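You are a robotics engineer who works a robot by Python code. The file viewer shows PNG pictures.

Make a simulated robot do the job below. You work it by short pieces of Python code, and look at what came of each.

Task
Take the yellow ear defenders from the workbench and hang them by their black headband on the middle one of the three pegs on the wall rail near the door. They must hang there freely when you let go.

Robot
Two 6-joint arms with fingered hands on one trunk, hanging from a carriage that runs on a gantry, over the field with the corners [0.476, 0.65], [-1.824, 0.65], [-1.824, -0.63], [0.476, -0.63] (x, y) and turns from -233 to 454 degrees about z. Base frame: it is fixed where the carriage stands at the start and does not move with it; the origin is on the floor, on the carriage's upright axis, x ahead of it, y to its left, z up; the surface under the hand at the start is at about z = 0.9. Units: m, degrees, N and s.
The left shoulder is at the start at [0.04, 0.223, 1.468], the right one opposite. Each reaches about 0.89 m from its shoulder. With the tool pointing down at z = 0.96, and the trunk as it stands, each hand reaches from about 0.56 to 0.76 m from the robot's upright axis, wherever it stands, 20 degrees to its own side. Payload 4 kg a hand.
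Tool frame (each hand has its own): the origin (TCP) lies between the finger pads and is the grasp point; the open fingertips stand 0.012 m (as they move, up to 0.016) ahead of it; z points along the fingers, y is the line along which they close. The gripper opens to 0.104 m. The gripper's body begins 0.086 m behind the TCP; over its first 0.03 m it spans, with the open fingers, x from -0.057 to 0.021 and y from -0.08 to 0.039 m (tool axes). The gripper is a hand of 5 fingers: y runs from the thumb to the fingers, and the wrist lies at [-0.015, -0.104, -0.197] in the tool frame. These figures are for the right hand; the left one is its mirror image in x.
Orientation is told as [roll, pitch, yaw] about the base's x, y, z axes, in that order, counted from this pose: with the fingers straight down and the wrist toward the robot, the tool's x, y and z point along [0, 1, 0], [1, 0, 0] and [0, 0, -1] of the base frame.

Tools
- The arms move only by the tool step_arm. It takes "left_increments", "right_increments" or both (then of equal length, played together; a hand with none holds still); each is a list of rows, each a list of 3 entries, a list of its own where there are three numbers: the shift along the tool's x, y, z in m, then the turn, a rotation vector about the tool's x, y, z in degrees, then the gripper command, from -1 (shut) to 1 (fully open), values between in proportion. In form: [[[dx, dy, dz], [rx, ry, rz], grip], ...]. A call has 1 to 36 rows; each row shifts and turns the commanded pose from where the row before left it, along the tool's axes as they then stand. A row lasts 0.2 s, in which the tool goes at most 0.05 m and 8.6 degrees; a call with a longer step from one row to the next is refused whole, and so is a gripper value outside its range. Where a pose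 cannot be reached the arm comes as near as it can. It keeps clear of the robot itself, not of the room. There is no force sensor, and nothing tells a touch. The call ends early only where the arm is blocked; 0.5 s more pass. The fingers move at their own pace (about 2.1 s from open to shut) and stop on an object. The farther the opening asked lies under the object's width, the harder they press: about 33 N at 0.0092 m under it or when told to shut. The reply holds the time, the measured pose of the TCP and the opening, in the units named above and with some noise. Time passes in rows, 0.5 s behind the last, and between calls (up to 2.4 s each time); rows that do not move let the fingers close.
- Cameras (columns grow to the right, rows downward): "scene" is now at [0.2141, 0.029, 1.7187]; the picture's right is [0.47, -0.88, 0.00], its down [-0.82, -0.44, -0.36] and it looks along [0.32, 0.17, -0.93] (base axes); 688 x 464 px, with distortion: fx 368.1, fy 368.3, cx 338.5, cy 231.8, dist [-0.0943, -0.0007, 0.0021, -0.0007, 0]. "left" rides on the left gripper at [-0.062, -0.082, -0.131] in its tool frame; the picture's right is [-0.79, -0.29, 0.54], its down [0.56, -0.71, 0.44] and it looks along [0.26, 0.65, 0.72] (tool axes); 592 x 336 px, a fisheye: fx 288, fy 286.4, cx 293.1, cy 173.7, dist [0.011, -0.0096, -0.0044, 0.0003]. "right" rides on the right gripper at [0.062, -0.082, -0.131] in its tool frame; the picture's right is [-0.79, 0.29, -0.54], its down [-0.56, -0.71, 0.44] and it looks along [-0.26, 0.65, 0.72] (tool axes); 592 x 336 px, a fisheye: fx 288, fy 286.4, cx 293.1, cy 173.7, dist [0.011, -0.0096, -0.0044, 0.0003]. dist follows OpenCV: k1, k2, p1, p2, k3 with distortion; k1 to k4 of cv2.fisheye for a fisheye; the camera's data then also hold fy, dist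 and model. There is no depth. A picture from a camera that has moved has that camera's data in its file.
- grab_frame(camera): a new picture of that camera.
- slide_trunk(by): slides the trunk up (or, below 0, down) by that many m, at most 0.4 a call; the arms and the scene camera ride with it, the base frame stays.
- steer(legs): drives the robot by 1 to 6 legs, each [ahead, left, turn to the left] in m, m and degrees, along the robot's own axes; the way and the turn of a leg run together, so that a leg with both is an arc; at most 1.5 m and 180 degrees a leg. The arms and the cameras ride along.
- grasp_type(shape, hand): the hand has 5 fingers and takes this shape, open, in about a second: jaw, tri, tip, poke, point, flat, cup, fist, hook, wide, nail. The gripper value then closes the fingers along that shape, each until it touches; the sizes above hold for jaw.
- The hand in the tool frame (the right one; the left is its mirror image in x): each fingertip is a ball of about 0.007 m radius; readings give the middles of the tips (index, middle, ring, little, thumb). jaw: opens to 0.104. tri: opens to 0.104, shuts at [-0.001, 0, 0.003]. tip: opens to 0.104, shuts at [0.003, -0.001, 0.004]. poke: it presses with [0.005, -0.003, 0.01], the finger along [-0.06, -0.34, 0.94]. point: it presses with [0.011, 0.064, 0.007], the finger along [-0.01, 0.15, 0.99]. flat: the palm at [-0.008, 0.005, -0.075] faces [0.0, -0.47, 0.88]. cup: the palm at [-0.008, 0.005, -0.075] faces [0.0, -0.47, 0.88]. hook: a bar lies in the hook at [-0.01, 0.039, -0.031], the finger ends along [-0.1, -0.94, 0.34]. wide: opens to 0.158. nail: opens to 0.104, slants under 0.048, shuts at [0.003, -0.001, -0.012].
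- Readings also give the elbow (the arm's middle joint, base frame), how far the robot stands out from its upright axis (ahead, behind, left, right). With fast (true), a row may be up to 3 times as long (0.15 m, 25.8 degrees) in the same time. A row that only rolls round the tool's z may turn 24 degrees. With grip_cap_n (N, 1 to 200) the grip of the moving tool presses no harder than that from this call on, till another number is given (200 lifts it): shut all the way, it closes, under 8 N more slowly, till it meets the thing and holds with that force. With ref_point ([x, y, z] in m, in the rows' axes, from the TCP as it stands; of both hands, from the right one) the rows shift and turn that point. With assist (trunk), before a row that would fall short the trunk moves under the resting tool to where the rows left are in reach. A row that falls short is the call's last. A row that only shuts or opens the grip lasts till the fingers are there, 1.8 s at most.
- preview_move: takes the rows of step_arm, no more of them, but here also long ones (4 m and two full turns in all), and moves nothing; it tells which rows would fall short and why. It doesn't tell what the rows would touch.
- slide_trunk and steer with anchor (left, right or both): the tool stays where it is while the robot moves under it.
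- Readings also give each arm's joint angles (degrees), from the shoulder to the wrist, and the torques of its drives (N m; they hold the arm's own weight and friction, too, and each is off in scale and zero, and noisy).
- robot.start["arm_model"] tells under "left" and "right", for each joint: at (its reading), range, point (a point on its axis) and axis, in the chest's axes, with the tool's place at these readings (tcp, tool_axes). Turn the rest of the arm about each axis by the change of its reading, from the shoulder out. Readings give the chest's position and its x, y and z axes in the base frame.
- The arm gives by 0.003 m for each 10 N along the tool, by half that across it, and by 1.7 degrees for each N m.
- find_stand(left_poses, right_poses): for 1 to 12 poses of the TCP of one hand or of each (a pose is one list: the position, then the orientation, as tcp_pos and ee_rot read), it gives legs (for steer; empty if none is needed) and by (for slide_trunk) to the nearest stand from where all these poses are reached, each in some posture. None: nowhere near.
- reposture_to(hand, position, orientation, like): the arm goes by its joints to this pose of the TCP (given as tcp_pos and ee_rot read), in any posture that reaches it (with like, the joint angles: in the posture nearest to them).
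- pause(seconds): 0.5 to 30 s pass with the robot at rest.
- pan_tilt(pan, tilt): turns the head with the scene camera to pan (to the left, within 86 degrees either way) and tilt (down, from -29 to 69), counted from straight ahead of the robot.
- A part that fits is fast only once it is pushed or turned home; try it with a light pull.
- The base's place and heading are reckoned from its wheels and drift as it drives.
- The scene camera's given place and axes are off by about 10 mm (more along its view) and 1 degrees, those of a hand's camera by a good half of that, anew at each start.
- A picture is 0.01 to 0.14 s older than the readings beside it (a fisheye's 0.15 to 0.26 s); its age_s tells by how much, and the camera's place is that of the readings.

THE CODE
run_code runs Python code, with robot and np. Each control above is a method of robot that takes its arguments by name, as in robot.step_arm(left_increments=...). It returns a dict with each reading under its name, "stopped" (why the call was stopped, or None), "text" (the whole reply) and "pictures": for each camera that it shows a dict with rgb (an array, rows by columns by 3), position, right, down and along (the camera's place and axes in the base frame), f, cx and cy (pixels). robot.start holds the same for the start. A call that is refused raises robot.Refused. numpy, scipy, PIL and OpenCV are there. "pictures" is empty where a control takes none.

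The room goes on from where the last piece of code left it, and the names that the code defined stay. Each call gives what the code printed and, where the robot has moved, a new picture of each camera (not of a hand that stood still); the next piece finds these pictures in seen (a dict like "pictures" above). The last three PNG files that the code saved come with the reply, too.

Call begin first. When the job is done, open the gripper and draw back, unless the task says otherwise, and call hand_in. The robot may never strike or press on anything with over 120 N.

Request:
begin()

```text
The code runs in /workdir/runs/start0.
time: 0.0
left_tcp_pos: [0.2925, 0.4359, 0.9815]
left_ee_rot: [0.0, 0.0, -0.1]
left_finger_gap: 0.1038
left_shape: jaw
left_fingertips: [[-0.0108, 0.0579, 0.0032], [0.0106, 0.0595, 0.0043], [0.0311, 0.059, -0.0002], [0.0542, 0.0553, -0.0176], [0.0001, -0.0588, 0.0017]]
left_joint angles: [-51.6, 58.9, 0.0, 118.1, 2.5, -28.8, 56.6]
left_joint torques: [-0.3, 5.98, -0.43, 6.15, -0.67, 0.38, 0.04]
left_elbow: [-0.082, 0.5181, 1.3324]
right_tcp_pos: [0.5912, -0.4248, 1.1173]
right_ee_rot: [0.0, 0.1, 0.0]
right_finger_gap: 0.1036
right_shape: jaw
right_fingertips: [[0.011, 0.0576, 0.0031], [-0.0094, 0.0589, 0.0039], [-0.0312, 0.0591, -0.0008], [-0.0547, 0.0552, -0.0178], [-0.0001, -0.0595, 0.0026]]
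right_joint angles: [25.0, 25.1, 0.0, 92.2, 24.9, -80.0, 0.9]
right_joint torques: [15.11, 8.84, -0.84, 7.38, -0.55, 0.59, -0.16]
right_elbow: [0.1985, -0.3681, 1.2]
trunk travel left (down, up): [-0.641, 0.159]
robot x, y, heading: [-0.0007, -0.0026, -0.0]
stands out: [0.668, 0.156, 0.597, 0.487]
chest position: [-0.0009, -0.0007, 1.4674]
chest axes: [[1.0, 0.0, 0.0], [0.0, 1.0, 0.0], [0.0, 0.0, 1.0]]
head pan, tilt: [28.2, 68.8]
at 0 s; pictures: scene, right, left
```

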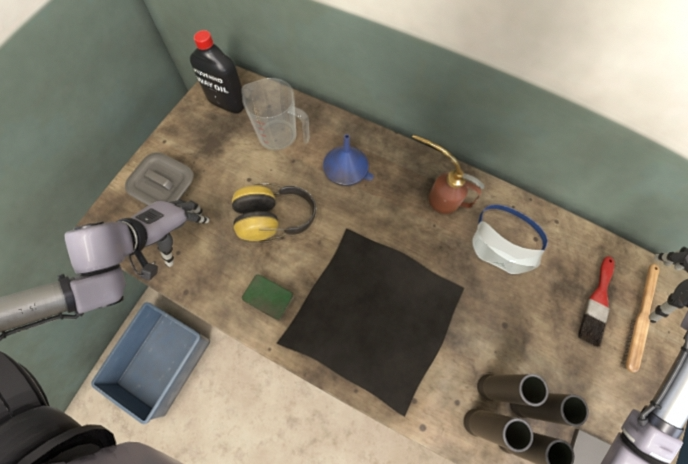

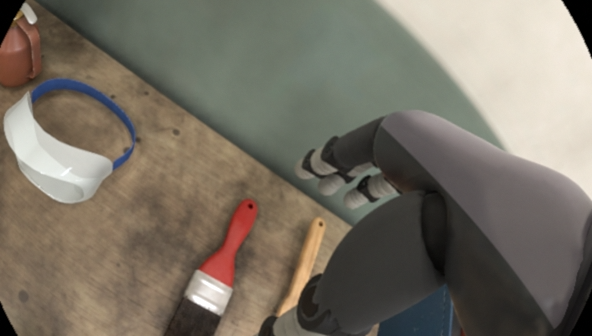

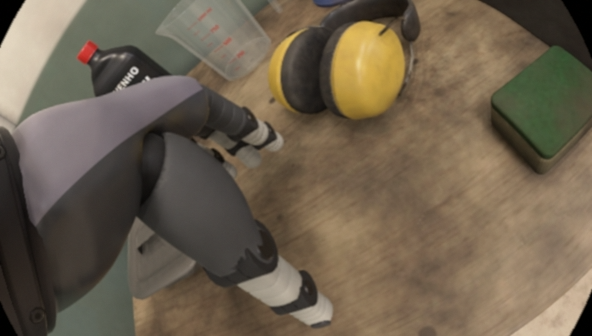

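```python
import numpy as np, cv2
from PIL import Image
print(robot.start.keys())
print(robot.start['arm_model'])
for k,v in robot.start['pictures'].items():
    print(k,{a:b for a,b in v.items() if a!='rgb'})
P0=robot.start['pictures']
def save(p,name,s=1):
    im=Image.fromarray(np.asarray(p['rgb']).astype(np.uint8))
    if s!=1: im=im.resize((int(im.width*s),int(im.height*s)),Image.LANCZOS)
    im.save(name)
shots=[]
for i,(pan,tilt) in enumerate([(86,20),(-86,20),(0,20)]):
    r=robot.pan_tilt(pan=pan,tilt=tilt)
    p=r['pictures']['scene'] if 'scene' in r['pictures'] else robot.grab_frame(camera='scene')['pictures']['scene']
    shots.append(p); save(p,f'look{i}.png')
print(r['text'])
```

```text
dict_keys(['stopped', 'text', 'time', 'left_tcp_pos', 'left_ee_rot', 'left_finger_gap', 'left_shape', 'left_fingertips', 'left_joint angles', 'left_joint torques', 'left_elbow', 'right_tcp_pos', 'right_ee_rot', 'right_finger_gap', 'right_shape', 'right_fingertips', 'right_joint angles', 'right_joint torques', 'right_elbow', 'trunk travel left (down, up)', 'robot x, y, heading', 'stands out', 'chest position', 'chest axes', 'head pan, tilt', 'pictures', 'arm_model'])
{'left': {'at': [-51.6, 58.85, 0.0, 118.11, 2.52, -28.83, 56.63], 'range': [[-66.0, 170.0], [-23.0, 147.0], [0.0, 0.0], [2.0, 144.0], [-164.0, 164.0], [-115.0, 115.0], [-172.0, 172.0]], 'point': [[0.04, 0.1524, 0.0], [0.04, 0.223, 0.0], [-0.0018, 0.3113, -0.0331], [-0.0807, 0.5175, -0.1343], [-0.0096, 0.5005, -0.2074], [0.1873, 0.4502, -0.2893], [0.2204, 0.4502, -0.3332]], 'axis': [[0.0, -1.0, 0.0], [0.6212, 0.0, -0.7837], [0.0, 0.0, 0.0], [-0.6707, -0.5172, -0.5316], [-0.7389, 0.4033, 0.5398], [-0.6672, -0.5499, -0.5025], [-0.6019, 0.0006, 0.7986]], 'slides': [False, False, False, False, False, False, False],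 'tcp': [0.2918, 0.4351, -0.4866], 'tool_axes': [[0.0005, 1.0, -0.0004], [1.0, -0.0005, 0.0001], [0.0001, -0.0004, -1.0]]}, 'right': {'at': [25.0, 25.13, 0.0, 92.19, 24.93, -79.99, 0.93], 'range': [[-66.0, 170.0], [-23.0, 147.0], [0.0, 0.0], [2.0, 144.0], [-164.0, 164.0], [-115.0, 115.0], [-172.0, 172.0]], 'point': [[0.04, -0.1523, 0.0], [0.04, -0.223, 0.0], [0.0795, -0.2668, -0.0847], [0.1991, -0.3691, -0.2696], [0.2998, -0.3804, -0.249], [0.4877, -0.4395, -0.1531], [0.5208, -0.4395, -0.197]], 'axis': [[0.0, -1.0, 0.0], [-0.9063, 0.0, -0.4226], [0.0, 0.0, 0.0], [-0.1795, -0.9054, 0.3849], [0.891, 0.0162, 0.4537], [0.013, -0.9999, 0.0102], [0.6017, -0.0004, -0.7987]], 'slides': [False, False, False, False, False, False, False], 'tcp': [0.5922, -0.4246, -0.3504], 'tool_axes': [[0.0, 1.0, -0.0005], [1.0, 0.0, -0.0001], [-0.0001, -0.0005, -1.0]]}}
scene {'position': array([0.2141, 0.029 , 1.7187]), 'right': array([ 0.4726, -0.8813,  0.    ]), 'down': array([-0.8214, -0.4405, -0.3624]), 'along': array([ 0.3193,  0.1712, -0.932 ]), 'f': 368.1, 'cx': 338.5, 'cy': 231.8, 'fy': 368.3, 'dist': array([-0.0943, -0.0007,  0.0021, -0.0007,  0.    ]), 'model': 'radial', 'age_s': 0.093}
right {'position': array([ 0.5099, -0.363 ,  1.2485]), 'right': array([ 0.2895, -0.7885,  0.5427]), 'down': array([-0.7049, -0.5592, -0.4365]), 'along': array([ 0.6477, -0.2562, -0.7177]), 'f': 288.0, 'cx': 293.1, 'cy': 173.7, 'fy': 286.4, 'dist': array([ 0.011 , -0.0096, -0.0044,  0.0003]), 'model': 'fisheye', 'age_s': 0.252}
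left {'position': array([0.2092, 0.3738, 1.112 ]), 'right': array([-0.2863, -0.79  , -0.5422]), 'down': array([-0.7055,  0.5567, -0.4385]), 'along': array([ 0.6482,  0.2569, -0.7168]), 'f': 288.0, 'cx': 293.1, 'cy': 173.7, 'fy': 286.4, 'dist': array([ 0.011 , -0.0096, -0.0044,  0.0003]), 'model': 'fisheye', 'age_s': 0.198}
time: 6.7
left_tcp_pos: [0.2925, 0.4359, 0.9815]
left_ee_rot: [0.0, 0.0, -0.1]
left_finger_gap: 0.1038
left_shape: jaw
left_fingertips: [[-0.0108, 0.0579, 0.0032], [0.0106, 0.0595, 0.0043], [0.0311, 0.059, -0.0002], [0.0542, 0.0553, -0.0176], [0.0001, -0.0588, 0.0017]]
left_joint angles: [-51.6, 58.9, 0.0, 118.1, 2.5, -28.8, 56.6]
left_joint torques: [-0.25, 5.84, -0.11, 6.02, -0.67, 0.38, -0.01]
left_elbow: [-0.082, 0.5181, 1.3324]
right_tcp_pos: [0.5912, -0.4248, 1.1173]
right_ee_rot: [0.0, 0.1, 0.0]
right_finger_gap: 0.1036
right_shape: jaw
right_fingertips: [[0.011, 0.0576, 0.0031], [-0.0094, 0.0589, 0.0039], [-0.0312, 0.0591, -0.0008], [-0.0547, 0.0552, -0.0178], [-0.0001, -0.0595, 0.0026]]
right_joint angles: [25.0, 25.1, 0.0, 92.2, 24.9, -80.0, 0.9]
right_joint torques: [14.86, 8.64, -0.49, 7.35, -0.52, 0.52, -0.13]
right_elbow: [0.1985, -0.3681, 1.2]
trunk travel left (down, up): [-0.641, 0.159]
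robot x, y, heading: [-0.0007, -0.0026, -0.0]
stands out: [0.668, 0.156, 0.597, 0.487]
chest position: [-0.0009, -0.0007, 1.4674]
chest axes: [[1.0, 0.0, 0.0], [0.0, 1.0, 0.0], [0.0, 0.0, 1.0]]
head pan, tilt: [0.0, 19.9]
at 7 s; pictures: scene, look0.png, look1.png, look2.png
```

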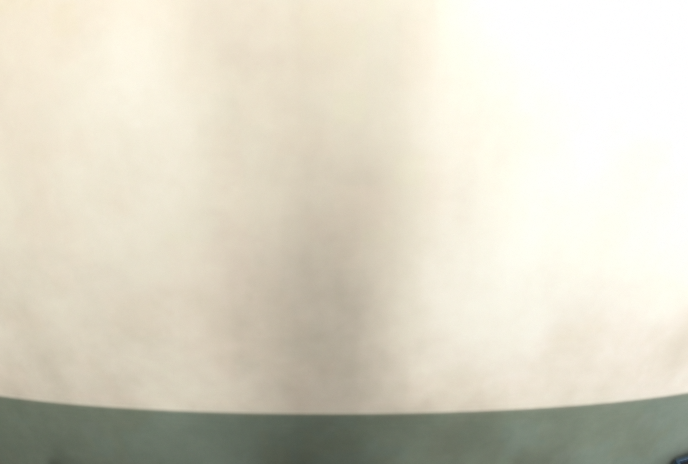

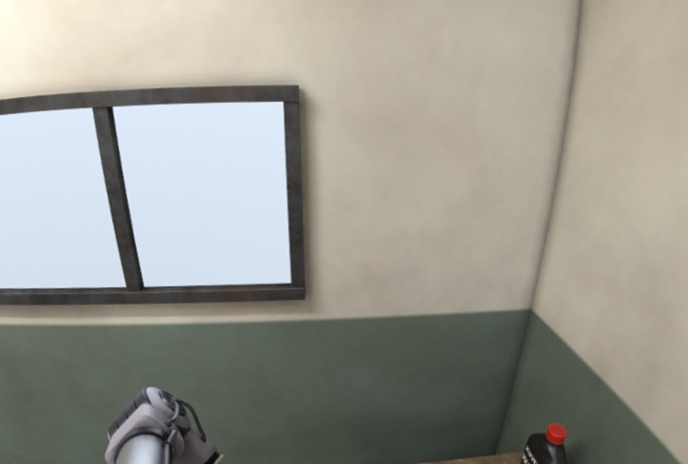

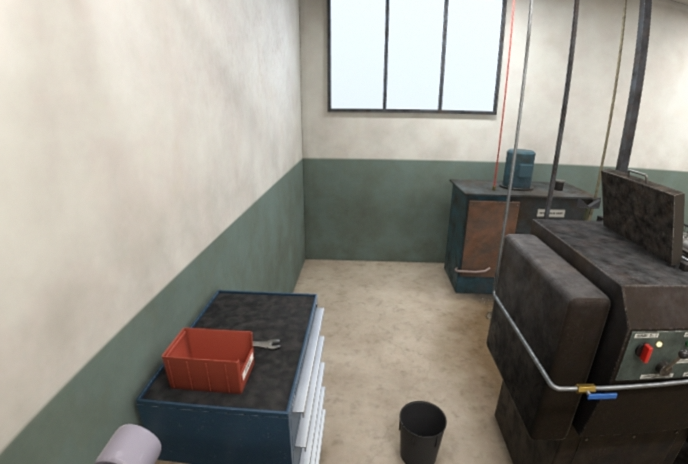

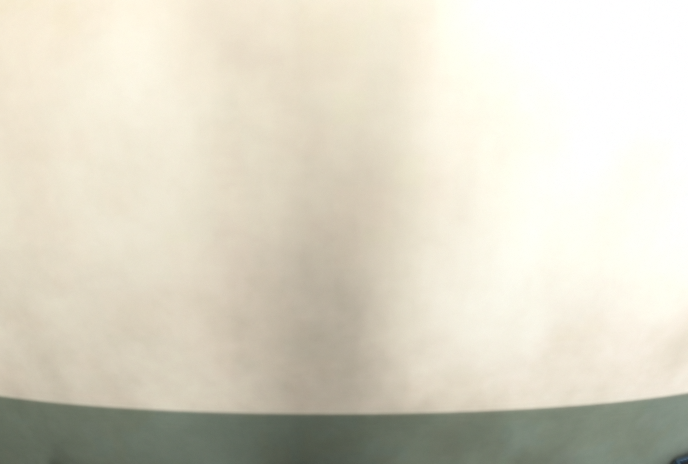

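```python
from scipy.spatial.transform import Rotation as Rot
def Kof(p): return np.array([[p['f'],0,p['cx']],[0,p.get('fy',p['f']),p['cy']],[0,0,1.]])
def Rcam(p):
    M=np.array([p['right'],p['down'],p['along']],float).T
    U,_,V=np.linalg.svd(M); return U@V
def ray(p,u,v):
    pt=np.array([[[u,v]]],float)
    if p['model']=='fisheye': x=cv2.fisheye.undistortPoints(pt,Kof(p),np.array(p['dist'],float))[0,0]
    else: x=cv2.undistortPointsIter(pt,Kof(p),np.array(p['dist'],float),None,None,(3,100,1e-9))[0,0]
    d=Rcam(p)@np.array([x[0],x[1],1.]); return np.array(p['position'],float),d/np.linalg.norm(d)
def onz(p,u,v,z):
    o,d=ray(p,u,v); return o+d*(z-o[2])/d[2]
def onplane(p,u,v,ax,val):
    o,d=ray(p,u,v); return o+d*(val-o[ax])/d[ax]
def proj(p,X):
    X=np.atleast_2d(np.array(X,float)); c=(X-np.array(p['position']))@Rcam(p)
    if p['model']=='fisheye':
        r=np.hypot(c[:,0],c[:,1])+1e-12; th=np.arctan2(r,c[:,2]); k=p['dist']
        td=th*(1+k[0]*th**2+k[1]*th**4+k[2]*th**6+k[3]*th**8)
        return np.c_[p['cx']+p['f']*td*c[:,0]/r,p['cy']+p['fy']*td*c[:,1]/r]
    uv,_=cv2.projectPoints(c.reshape(-1,1,3),np.zeros(3),np.zeros(3),Kof(p),np.array(p['dist'],float)); return uv.reshape(-1,2)
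def tri(obs):
    A=np.zeros((3,3));b=np.zeros(3)
    for p,u,v in obs:
        o,d=ray(p,u,v); M=np.eye(3)-np.outer(d,d); A+=M;b+=M@o
    X=np.linalg.solve(A,b)
    return X,[np.round(proj(p,X)[0]-[u,v],1) for p,u,v in obs]
def crop(p,box,name,s=4,grid=20,pts=None):
    from PIL import ImageDraw
    im=Image.fromarray(np.asarray(p['rgb']).astype(np.uint8)).crop(box)
    im=im.resize((im.width*s,im.height*s),Image.BICUBIC)
    d=ImageDraw.Draw(im)
    if grid:
        for u in range((box[0]//grid+1)*grid,box[2],grid):
            x=(u-box[0]+.5)*s; d.line([x,0,x,8],fill=(0,255,255)); d.text((x+2,8),str(u),fill=(0,255,255))
        for v in range((box[1]//grid+1)*grid,box[3],grid):
            y=(v-box[1]+.5)*s; d.line([0,y,8,y],fill=(0,255,255)); d.text((10,y-4),str(v),fill=(0,255,255))
        for u in range((box[0]//grid+1)*grid,box[2],grid):
            for v in range((box[1]//grid+1)*grid,box[3],grid):
                x=(u-box[0]+.5)*s;y=(v-box[1]+.5)*s; d.ellipse([x-1,y-1,x+1,y+1],fill=(0,255,255))
    if pts is not None:
        for u,v in proj(p,pts):
            x=(u-box[0]+.5)*s;y=(v-box[1]+.5)*s; d.ellipse([x-2,y-2,x+2,y+2],fill=(255,0,0))
    im.save(name)
R0=np.array([[0,1,0],[1,0,0],[0,0,-1.]]).T
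def Rof(rpy): return Rot.from_euler('xyz',rpy,degrees=True).as_matrix()@R0
def rpyof(R): return Rot.from_matrix(R@R0.T).as_euler('xyz',degrees=True)
def grab(c): 
    global last
    r=robot.grab_frame(camera=c); return r['pictures'][c]
np.set_printoptions(precision=4,suppress=True)
S0=P0['scene'];L0=P0['left']
crop(S0,(210,160,340,260),'a.png',8,10)
crop(L0,(240,0,450,140),'b.png',5,20)
for uv in [(252,198),(256,228),(314,210),(283,190),(290,231)]:
    print(uv,onz(S0,*uv,0.94))
print('corner',onz(S0,200,80,0.9),onz(S0,120,263,0.9),onz(S0,400,430,0.9),onz(S0,640,245,0.9))
print(onz(shots[0],520,450,0.9), onplane(shots[0],531,310,0,0.88))
```

```text
(252, 198) [0.4599 0.3932 0.94  ]
(256, 228) [0.4    0.3429 0.94  ]
(314, 210) [0.5019 0.248  0.94  ]
(283, 190) [0.5126 0.3392 0.94  ]
(290, 231) [0.4305 0.2702 0.94  ]
corner [0.7262 0.7682 0.9   ] [0.1778 0.6024 0.9   ] [ 0.175  -0.1334  0.9   ] [ 0.8273 -0.5136  0.9   ]
[0.7196 0.7656 0.9   ] [0.88   1.0878 1.1459]
at 7 s; pictures: a.png, b.png
```

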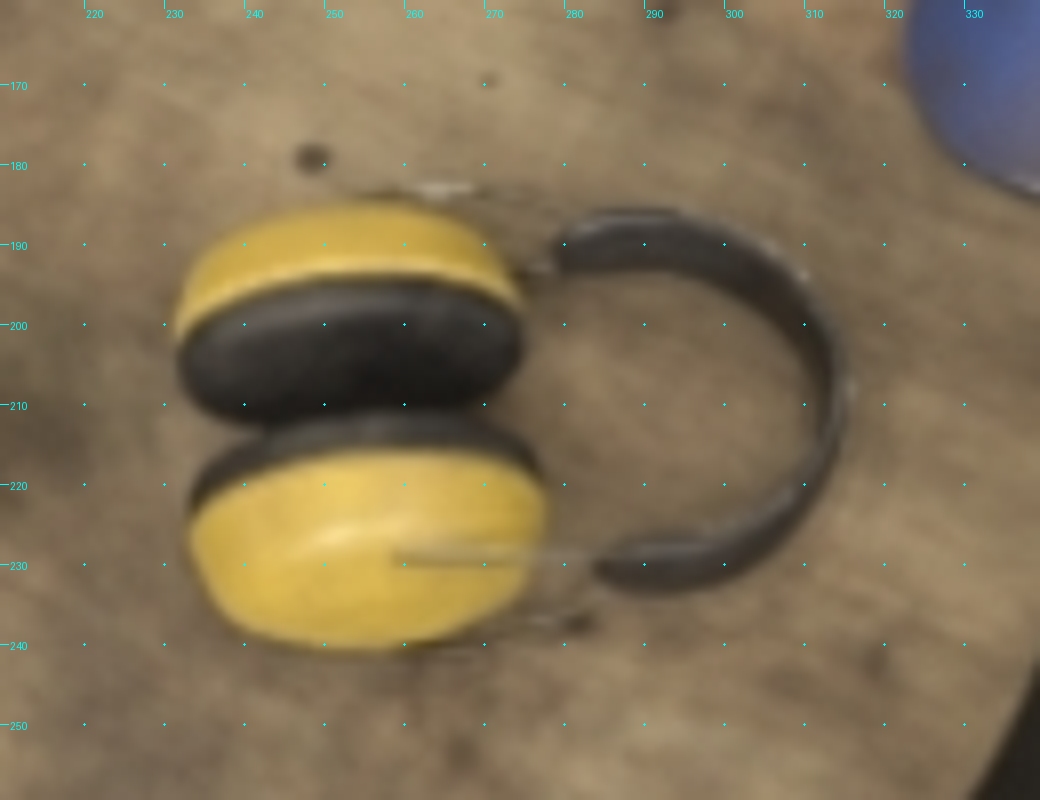

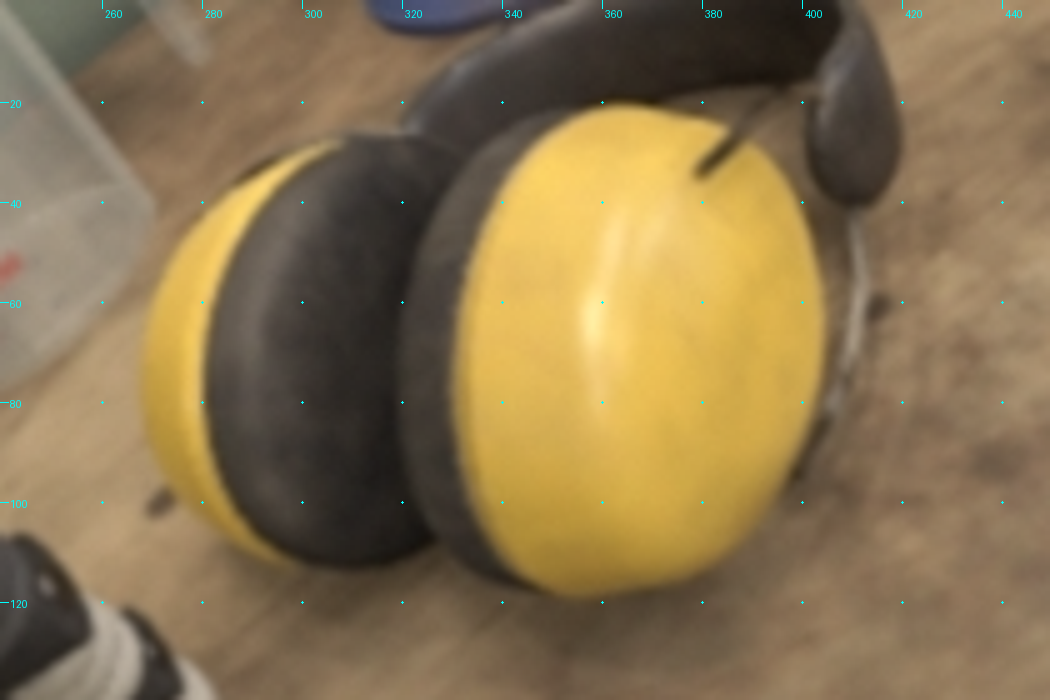

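```python
r=robot.slide_trunk(by=0.12)
r=robot.steer(legs=[[-0.6,0,0]])
print(r['text'])
for i,(pan,tilt) in enumerate([(86,25),(-86,25),(0,45)]):
    r=robot.pan_tilt(pan=pan,tilt=tilt)
    p=r['pictures']['scene']
    shots.append(p); save(p,f'look{i}.png')
```

```text
time: 12.2
left_tcp_pos: [-0.3021, 0.4367, 1.1014]
left_ee_rot: [0.0, 0.0, 0.0]
left_finger_gap: 0.1036
left_shape: jaw
left_fingertips: [[-0.0108, 0.0579, 0.0032], [0.0106, 0.0595, 0.0043], [0.0311, 0.059, -0.0002], [0.0542, 0.0553, -0.0176], [0.0001, -0.0588, 0.0017]]
left_joint angles: [-51.9, 59.3, 0.0, 118.1, 2.1, -28.7, 57.5]
left_joint torques: [-0.13, 6.21, -0.16, 6.26, -0.65, 0.3, 0.0]
left_elbow: [-0.6737, 0.5172, 1.4532]
right_tcp_pos: [-0.0005, -0.4248, 1.2372]
right_ee_rot: [0.0, 0.1, 0.1]
right_finger_gap: 0.1038
right_shape: jaw
right_fingertips: [[0.011, 0.0576, 0.0031], [-0.0094, 0.0589, 0.0039], [-0.0312, 0.0591, -0.0008], [-0.0547, 0.0552, -0.0178], [-0.0001, -0.0595, 0.0026]]
right_joint angles: [25.1, 25.1, 0.0, 92.2, 24.9, -80.1, 1.0]
right_joint torques: [15.14, 8.53, -0.43, 6.91, -0.54, 0.49, -0.17]
right_elbow: [-0.3943, -0.3725, 1.317]
trunk travel left (down, up): [-0.76, 0.04]
robot x, y, heading: [-0.5965, 0.0014, -0.0]
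stands out: [0.668, 0.155, 0.598, 0.487]
chest position: [-0.5938, -0.0011, 1.5864]
chest axes: [[1.0, 0.0015, -0.0001], [-0.0015, 1.0, 0.0], [0.0001, 0.0, 1.0]]
head pan, tilt: [0.0, 19.9]
Traceback (most recent call last):
  File "code3", line 7, in <module>
    p=r['pictures']['scene']
      ~~~~~~~~~~~~~^^^^^^^^^
KeyError: 'scene'
at 14 s; pictures: scene, right, left
```

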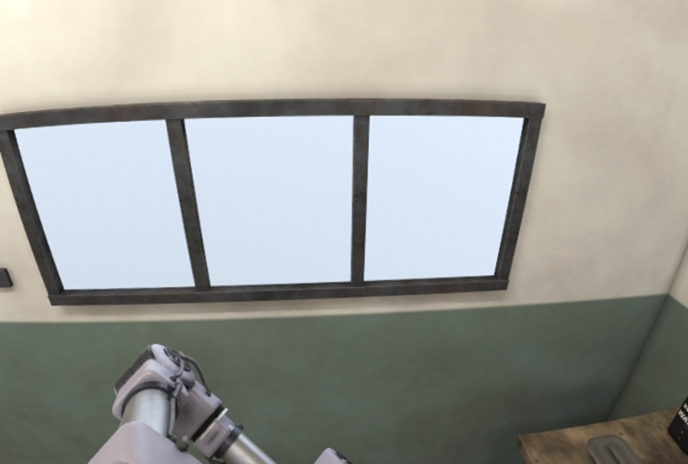

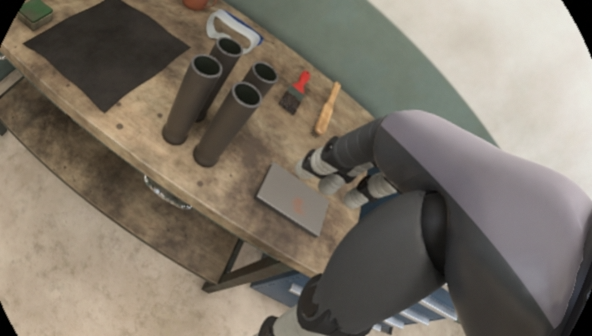

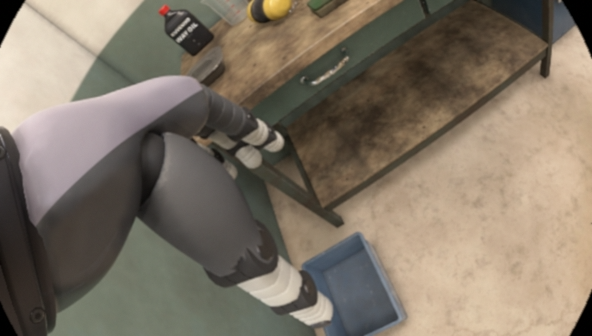

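```python
def look(pan,tilt):
    robot.pan_tilt(pan=pan,tilt=tilt); return grab('scene')
shots.append(seen['scene'])
p=look(-86,30); shots.append(p); save(p,'look0.png')
r=robot.steer(legs=[[-0.2,0,0],[0,0,45]])
print(r['text'])
p=look(75,20); shots.append(p); save(p,'look1.png')
```

```text
time: 20.7
left_tcp_pos: [-0.8993, 0.5124, 1.1006]
left_ee_rot: [0.1, -0.1, 45.6]
left_finger_gap: 0.1036
left_shape: jaw
left_fingertips: [[-0.0108, 0.0579, 0.0032], [0.0106, 0.0595, 0.0043], [0.0311, 0.059, -0.0002], [0.0542, 0.0553, -0.0176], [0.0001, -0.0588, 0.0017]]
left_joint angles: [-51.9, 59.3, 0.0, 118.0, 2.0, -28.5, 57.5]
left_joint torques: [-0.23, 5.81, -0.41, 6.58, -0.65, 0.33, -0.04]
left_elbow: [-1.2183, 0.3032, 1.455]
right_tcp_pos: [-0.0748, 0.126, 1.2376]
right_ee_rot: [-0.1, 0.1, 45.5]
right_finger_gap: 0.1038
right_shape: jaw
right_fingertips: [[0.011, 0.0576, 0.0031], [-0.0094, 0.0589, 0.0039], [-0.0312, 0.0591, -0.0008], [-0.0547, 0.0552, -0.0178], [-0.0001, -0.0595, 0.0026]]
right_joint angles: [25.1, 25.0, 0.0, 92.2, 24.7, -80.2, 0.9]
right_joint torques: [14.24, 9.52, -0.78, 7.73, -0.52, 0.63, -0.08]
right_elbow: [-0.3856, -0.1153, 1.3177]
trunk travel left (down, up): [-0.76, 0.04]
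robot x, y, heading: [-0.7899, 0.0003, 45.4]
stands out: [0.668, 0.155, 0.598, 0.487]
chest position: [-0.7913, 0.0, 1.5869]
chest axes: [[0.6995, 0.7147, 0.0], [-0.7147, 0.6995, 0.0002], [0.0002, -0.0001, 1.0]]
head pan, tilt: [-85.9, 30.0]
at 24 s; pictures: scene, right, left, look0.png, look1.png
```

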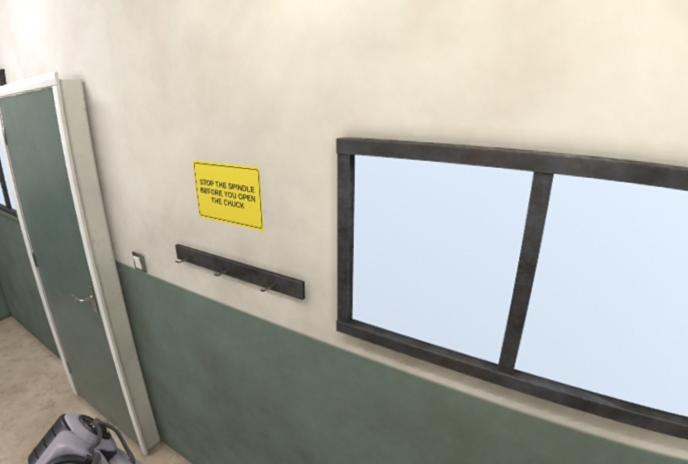

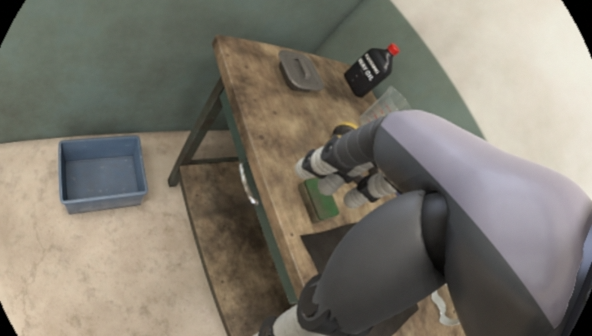

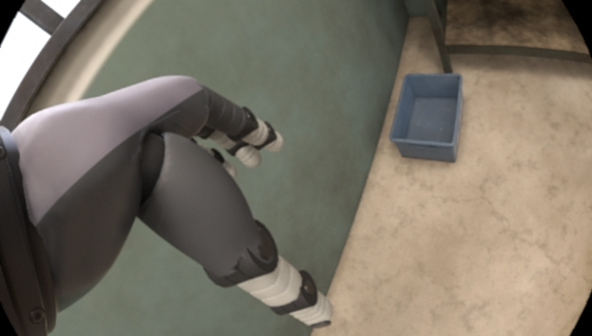

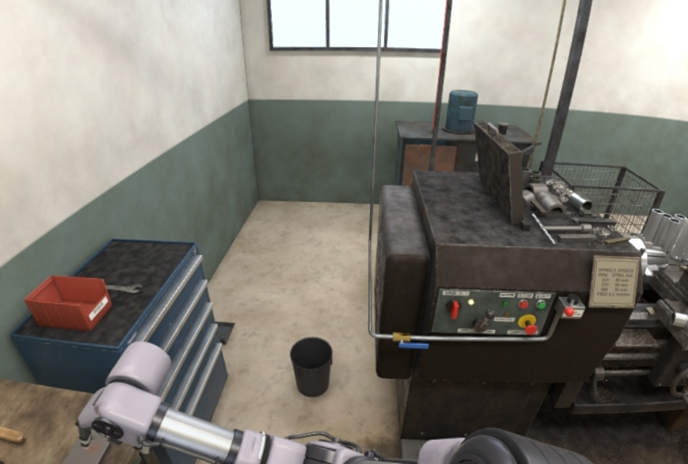

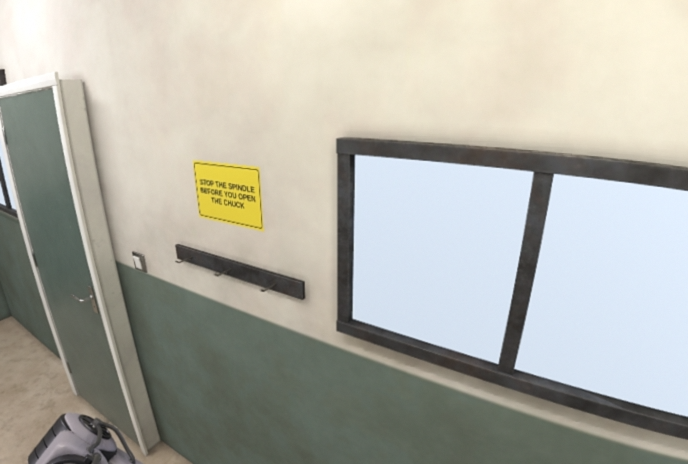

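```python
pA=shots[3]; pB=shots[5]
print(pA['position'],pB['position'])
print('window BL',tri([(pA,51,305),(pB,337,331)]))
print('window TL',tri([(pA,0,116),(pB,337,139)]))
print('rail end',tri([(pA,12,286),(pB,304,299)]))
print('window mullion',tri([(pA,176,120),(pB,543,173)]),tri([(pA,203,287),(pB,506,365)]))
crop(pB,(160,230,320,310),'a.png',6,10)
for y in (0.9,1.0,1.05):
    print(y,[onplane(pB,u,v,1,y) for u,v in [(183,260),(225,273),(270,288)]])
```

```text
[-0.4261  0.1054  1.9049] [-0.7348  0.206   1.9144]
window BL (array([-1.1751,  0.941 ,  1.3136]), [array([-0.1,  0.3]), array([ 0.2, -0.3])])
window TL (array([-1.2514,  1.0697,  1.817 ]), [array([0. , 1.1]), array([ 0.2, -1. ])])
rail end (array([-1.3138,  0.9809,  1.3531]), [array([-0.1,  0.3]), array([ 0.2, -0.2])])
window mullion (array([-0.7437,  0.9918,  1.7886]), [array([0. , 0.1]), array([ 0. , -0.1])]) (array([-0.7434,  0.9808,  1.3404]), [array([ 0.2, -1. ]), array([-0.5,  1.1])])
0.9 [array([-1.7587,  0.9   ,  1.4075]), array([-1.5539,  0.9   ,  1.4115]), array([-1.3724,  0.9   ,  1.4107])]
1.0 [array([-1.9062,  1.    ,  1.3345]), array([-1.6719,  1.    ,  1.339 ]), array([-1.4642,  1.    ,  1.3382])]
1.05 [array([-1.98 ,  1.05 ,  1.298]), array([-1.7309,  1.05  ,  1.3028]), array([-1.5102,  1.05  ,  1.3019])]
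at 24 s; pictures: a.png
```

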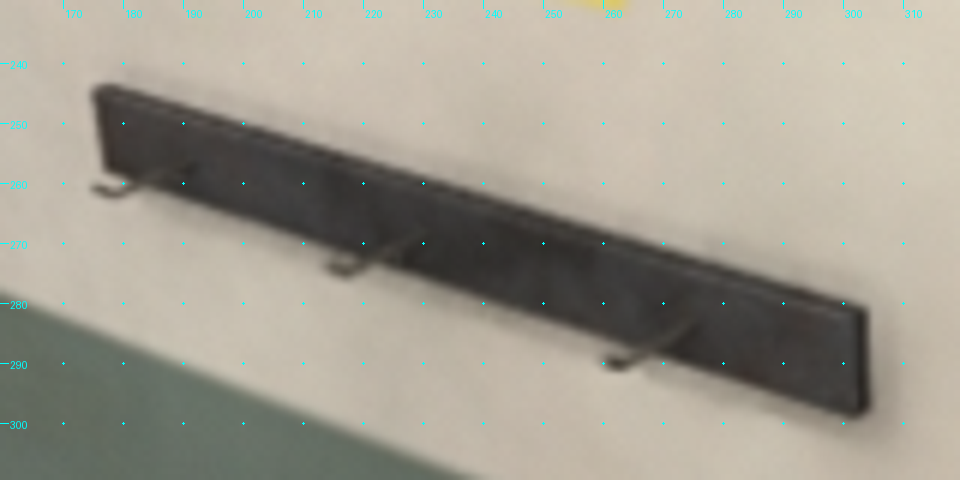

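```python
def state():
    global st
    st=robot.grab_frame(camera='scene'); 
    return st
r0=robot.grab_frame(camera='scene'); print(r0.keys())
cur=r
def goto(x,y,h,turn_first=True):
    global cur
    X,Y,H=cur['robot x, y, heading']
    dh=h-H
    legs=[]
    Hm=h if turn_first else H
    c,s=np.cos(np.radians(Hm)),np.sin(np.radians(Hm))
    dx,dy=x-X,y-Y
    t=[c*dx+s*dy,-s*dx+c*dy,0]
    n=int(np.ceil(np.hypot(dx,dy)/1.45))
    T=[[t[0]/n,t[1]/n,0]]*n if np.hypot(dx,dy)>0.003 else []
    U=[[0,0,dh]] if abs(dh)>0.3 else []
    legs=U+T if turn_first else T+U
    legs=[[float(a) for a in l] for l in legs]
    cur=robot.steer(legs=legs)
    print('goto',cur['robot x, y, heading'],cur['stopped'])
    return cur
goto(-1.3,0.1,90)
pC=look(22,35); save(pC,'look0.png')
goto(-1.75,0.1,90)
pD=look(-12,35); save(pD,'look1.png')
print(cur['text'])
```

```text
dict_keys(['stopped', 'text', 'taken', 'pictures'])
goto [-1.3084, 0.0907, 90.5] None
goto [-1.7521, 0.1027, 89.6] None
time: 33.5
left_tcp_pos: [-2.1873, 0.3977, 1.1005]
left_ee_rot: [-0.1, -0.1, 89.6]
left_finger_gap: 0.1036
left_shape: jaw
left_fingertips: [[-0.0108, 0.0579, 0.0032], [0.0106, 0.0595, 0.0043], [0.0311, 0.059, -0.0002], [0.0542, 0.0553, -0.0176], [0.0001, -0.0588, 0.0017]]
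left_joint angles: [-51.9, 59.3, 0.0, 118.1, 2.1, -28.6, 57.5]
left_joint torques: [-0.01, 5.71, -0.26, 6.43, -0.73, 0.26, -0.04]
left_elbow: [-2.2725, 0.0274, 1.4556]
right_tcp_pos: [-1.3261, 0.6958, 1.2367]
right_ee_rot: [-0.1, -0.1, 89.8]
right_finger_gap: 0.1038
right_shape: jaw
right_fingertips: [[0.011, 0.0576, 0.0031], [-0.0094, 0.0589, 0.0039], [-0.0312, 0.0591, -0.0008], [-0.0547, 0.0552, -0.0178], [-0.0001, -0.0595, 0.0026]]
right_joint angles: [25.1, 25.1, 0.0, 92.2, 24.9, -80.1, 0.9]
right_joint torques: [14.86, 9.15, -0.71, 7.19, -0.46, 0.56, -0.14]
right_elbow: [-1.3838, 0.3012, 1.3147]
trunk travel left (down, up): [-0.76, 0.04]
robot x, y, heading: [-1.7521, 0.1027, 89.6]
stands out: [0.668, 0.155, 0.598, 0.487]
chest position: [-1.753, 0.105, 1.5865]
chest axes: [[0.0042, 1.0, 0.0], [-1.0, 0.0042, -0.0002], [-0.0002, 0.0, 1.0]]
head pan, tilt: [22.0, 35.0]
at 35 s; pictures: scene, right, left, look0.png, look1.png
```

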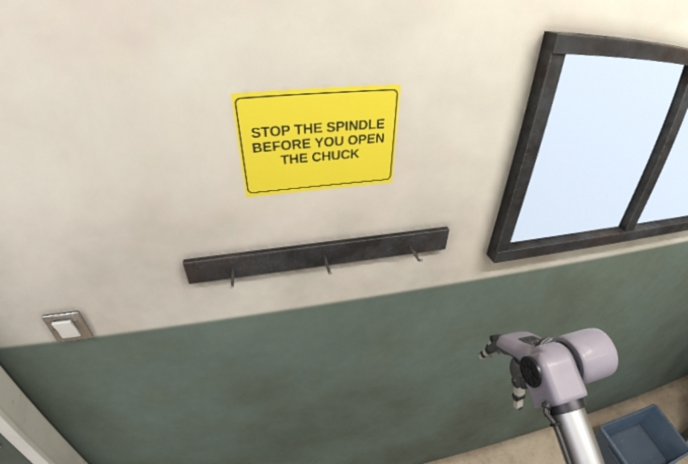

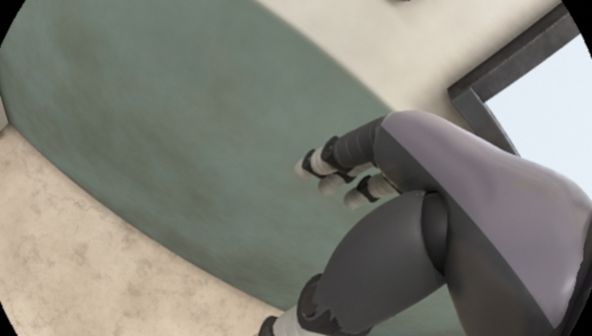

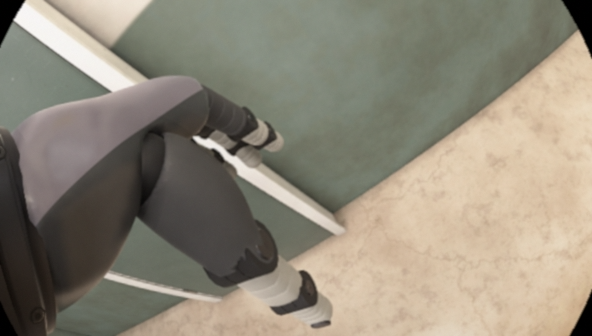

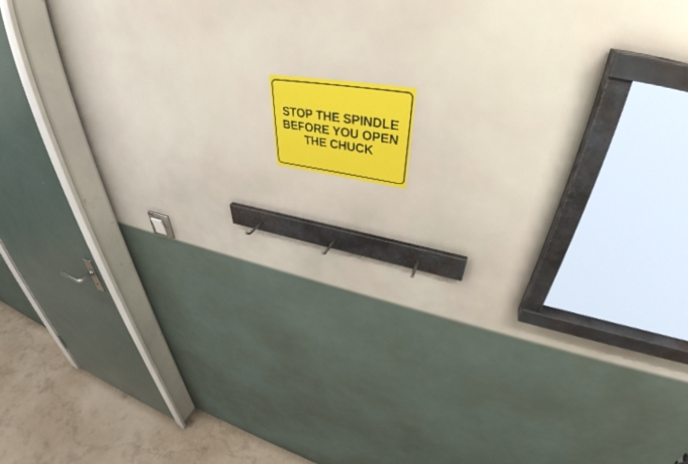

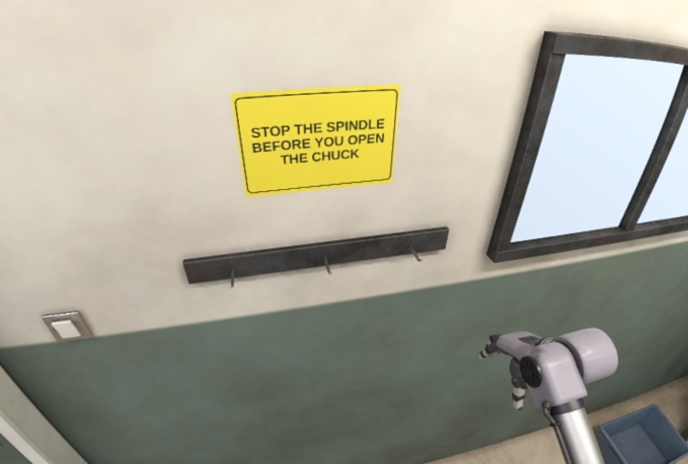

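```python
crop(pC,(300,225,360,265),'a.png',14,10)
crop(pD,(300,240,360,285),'b.png',14,10)
cur=robot.slide_trunk(by=-0.35)
pE=look(-12,10)
print(pE['position'])
print(proj(pE,[-1.6,0.98,1.38]))
u,v=proj(pE,[-1.6,0.98,1.38])[0].astype(int)
crop(pE,(u-40,v-30,u+40,v+30),'c.png',12,10)
```

```text
[-1.7296  0.3696  1.5839]
[[337.142  284.5679]]
at 41 s; pictures: scene, right, left, a.png, b.png, c.png
```

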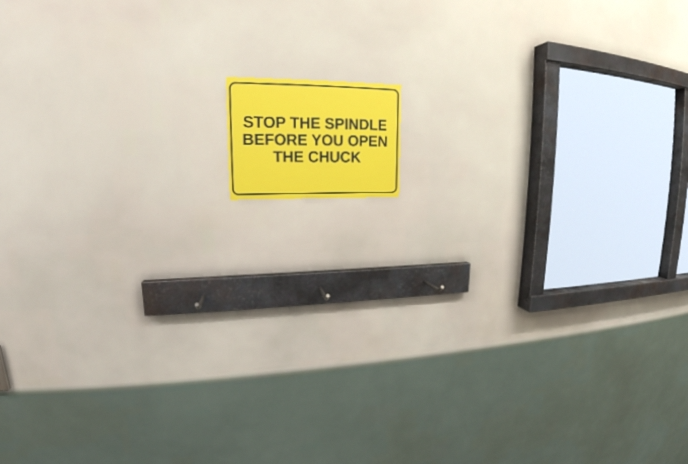

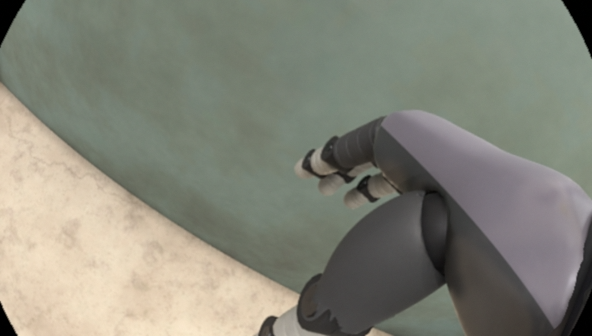

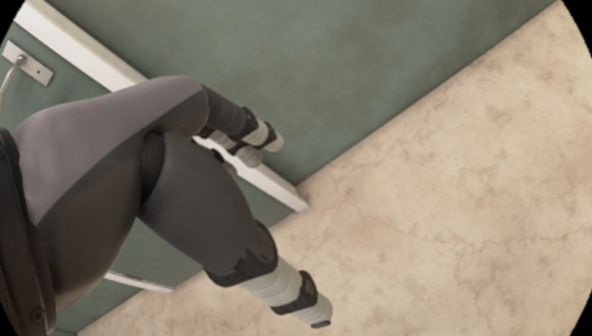

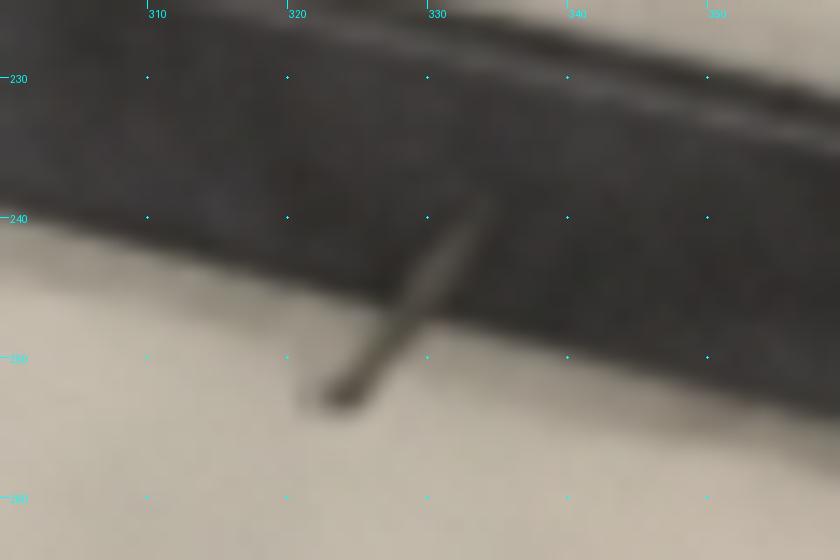

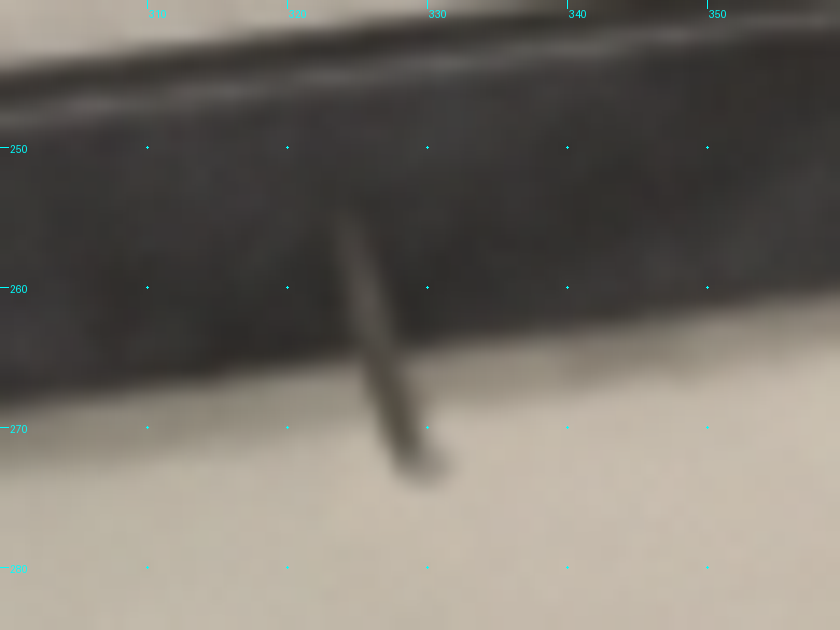

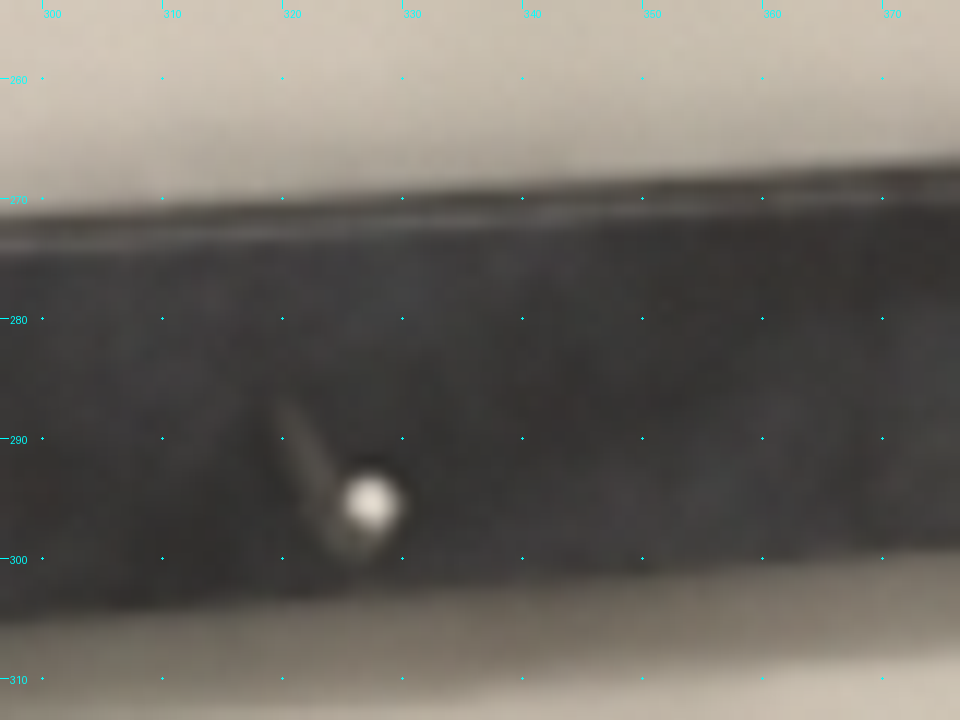

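```python
print('root',tri([(pC,334,239),(pD,324,255),(pE,320,287),(pB,229.5,268.5)]))
print('bend',tri([(pC,324,253),(pD,328.5,271.5),(pE,325.5,298.5),(pB,217.5,274.5)]))
print('tip',tri([(pC,322,253),(pD,330,272.5),(pE,327.5,295.5),(pB,214.5,273.5)]))
print('root',tri([(pD,324,255),(pE,320,287)]))
print('bend',tri([(pD,328.5,271.5),(pE,325.5,298.5)]))
print('tip',tri([(pD,330,272.5),(pE,327.5,295.5)]))
print('rail corners',tri([(pC,230,205),(pD,183,262),(pE,142,282)]),tri([(pC,233,224),(pD,189,284),(pE,145,316)]),tri([(pC,467,258),(pD,448,228),(pE,470,263)]),tri([(pC,462,281),(pD,446,249),(pE,468,292)]))
print('sign',tri([(pC,269,75),(pD,232,94),(pE,227,77)]),tri([(pC,408,188),(pD,394,182),(pE,399,197)]))
cur=robot.slide_trunk(by=0.35)
```

```text
root (array([-1.6293,  0.989 ,  1.3752]), [array([-0.4,  0.1]), array([0.2, 1.8]), array([-0. , -0.3]), array([ 0.7, -1. ])])
bend (array([-1.6297,  0.9345,  1.3739]), [array([-0. , -0.3]), array([0.3, 1.8]), array([-0.3, -0.7]), array([ 0.5, -0.5])])
tip (array([-1.6287,  0.9218,  1.383 ]), [array([-0.1, -0.1]), array([0.3, 1.4]), array([-0.3, -0.4]), array([ 0.4, -0.5])])
root (array([-1.6276,  1.001 ,  1.3706]), [array([ 0.1, -0. ]), array([-0.1,  0. ])])
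bend (array([-1.6275,  0.9465,  1.3683]), [array([ 0.2, -0. ]), array([-0.3,  0. ])])
tip (array([-1.6271,  0.9305,  1.3791]), [array([ 0.3, -0. ]), array([-0.4,  0. ])])
rail corners (array([-1.9278,  0.9988,  1.399 ]), [array([ 0.2, -1.2]), array([-0.2,  1.6]), array([ 0.6, -0. ])]) (array([-1.9288,  0.9972,  1.3393]), [array([ 0.2, -0.9]), array([-0.1,  1.2]), array([0.4, 0.1])]) (array([-1.3275,  1.0025,  1.3993]), [array([0.3, 0.7]), array([0.8, 0.3]), array([-1.6, -0.8])]) (array([-1.326 ,  0.9992,  1.3389]), [array([0.2, 0.1]), array([-0.2,  0.3]), array([-0.1, -0.4])])
sign (array([-1.7753,  1.0067,  1.731 ]), [array([ 0.1, -0.3]), array([-0.5,  0.5]), array([ 0.5, -0. ])]) (array([-1.4735,  1.0148,  1.5302]), [array([0.1, 0.2]), array([-0.6, -0.1]), array([ 0.6, -0.2])])
at 46 s; pictures: scene, right, left
```

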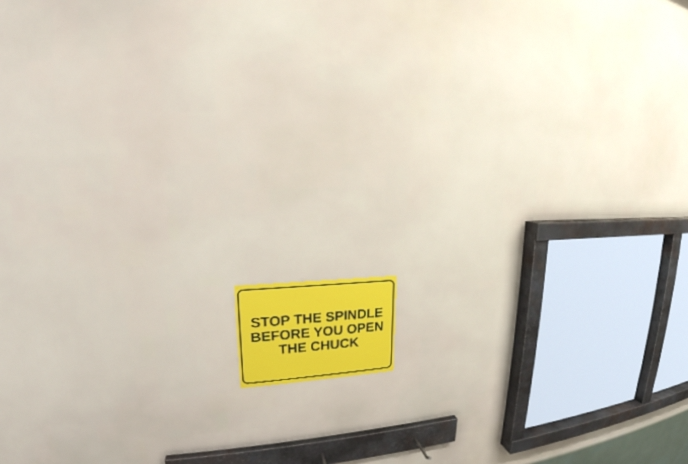

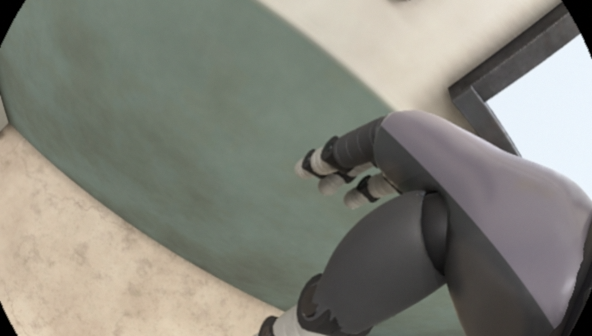

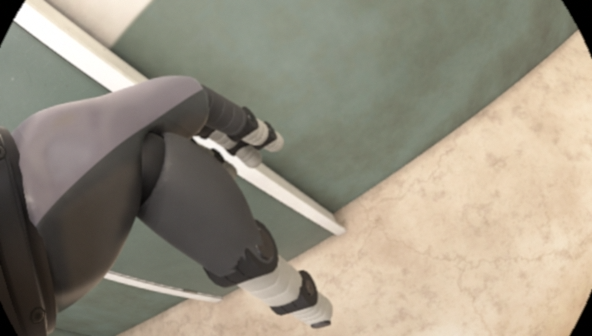

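```python
from scipy.spatial.transform import Slerp
G={'left':1.0,'right':1.0}
def pose(h): return np.array(cur[h+'_tcp_pos'],float),Rof(cur[h+'_ee_rot'])
def rows_for(h,wps,g=None,v=0.03,w=6.0,start=None):
    p,R=pose(h) if start is None else start
    g=G[h] if g is None else g
    rows=[]
    for p1,R1 in wps:
        p1=p if p1 is None else np.array(p1,float); R1=R if R1 is None else R1
        rv=Rot.from_matrix(R.T@R1).as_rotvec(degrees=True)
        n=max(1,int(np.ceil(max(np.linalg.norm(p1-p)/v,np.linalg.norm(rv)/w))))
        dp=(p1-p)/n; dR=Rot.from_rotvec(rv/n,degrees=True).as_matrix()
        for i in range(n):
            rows.append([[float(a) for a in R.T@dp],[float(a) for a in rv/n],float(g)])
            R=R@dR
        p=p1;R=R1
    return rows
def brief(h):
    print(h,'pos',cur[h+'_tcp_pos'],'rot',cur[h+'_ee_rot'],'gap',cur[h+'_finger_gap'],'q',cur[h+'_joint angles'],'stopped',cur['stopped'])
def move(h,p1=None,R1=None,g=None,v=0.03,w=6.0,wps=None,**kw):
    global cur
    if g is not None: G[h]=g
    rows=rows_for(h,wps if wps is not None else [(p1,R1)],None,v,w)
    for i in range(0,len(rows),36):
        cur=robot.step_arm(**{h+'_increments':rows[i:i+36]},**kw)
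        if cur['stopped']: print(cur['text']); break
    brief(h); return cur
def preview(h,wps):
    rows=rows_for(h,wps,None,0.05,8.5)
    r=robot.preview_move(**{h+'_increments':rows[:36]}); print(len(rows),r['text'])
goto(-0.7,0.1,cur['robot x, y, heading'][2])
goto(-0.7,0.1,0)
p,R=pose('right'); move('right',p+[-0.15,0,0.08])
p,R=pose('left'); move('left',p+[0.1,-0.05,0.1])
goto(-0.15,0.12,0)
pF=look(25,69)
print(cur['text'])
```

```text
goto [-0.702, 0.1033, 89.5] None
goto [-0.6958, 0.0997, 0.6] None
right pos [-0.2435, -0.3217, 1.3108] rot [-0.1, 0.0, 0.3] gap 0.1038 q [-13.8, 78.1, 0.0, 128.7, 46.5, -58.5, 45.8] stopped None
left pos [-0.3091, 0.4849, 1.2008] rot [0.0, 0.0, 0.3] gap 0.1036 q [-22.5, 48.8, 0.0, 130.9, 25.1, -64.5, 33.1] stopped None
goto [-0.1512, 0.1178, -0.1] None
time: 63.2
left_tcp_pos: [0.241, 0.4975, 1.2]
left_ee_rot: [-0.1, -0.1, -0.4]
left_finger_gap: 0.1036
left_shape: jaw
left_fingertips: [[-0.0108, 0.0579, 0.0032], [0.0106, 0.0595, 0.0043], [0.0311, 0.059, -0.0002], [0.0542, 0.0553, -0.0176], [0.0001, -0.0588, 0.0017]]
left_joint angles: [-22.7, 48.9, 0.0, 131.0, 25.0, -64.3, 33.2]
left_joint torques: [2.34, 7.16, -0.21, 7.6, -0.88, 0.55, -0.01]
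left_elbow: [-0.1695, 0.598, 1.366]
right_tcp_pos: [0.2985, -0.3096, 1.3107]
right_ee_rot: [-0.2, -0.1, -0.3]
right_finger_gap: 0.1038
right_shape: jaw
right_fingertips: [[0.011, 0.0576, 0.0031], [-0.0094, 0.0589, 0.0039], [-0.0312, 0.0591, -0.0008], [-0.0547, 0.0552, -0.0178], [-0.0001, -0.0595, 0.0026]]
right_joint angles: [-13.8, 78.1, 0.0, 128.6, 46.6, -58.4, 45.8]
right_joint torques: [8.06, 16.31, -0.8, 1.25, -0.98, 0.29, -0.15]
right_elbow: [-0.1023, -0.4452, 1.5088]
trunk travel left (down, up): [-0.759, 0.041]
robot x, y, heading: [-0.1512, 0.1178, -0.1]
stands out: [0.53, 0.094, 0.564, 0.636]
chest position: [-0.1513, 0.1181, 1.5851]
chest axes: [[1.0, -0.0056, 0.0001], [0.0056, 1.0, 0.0], [-0.0001, 0.0, 1.0]]
head pan, tilt: [-12.0, 9.9]
at 65 s; pictures: scene, right, left
```

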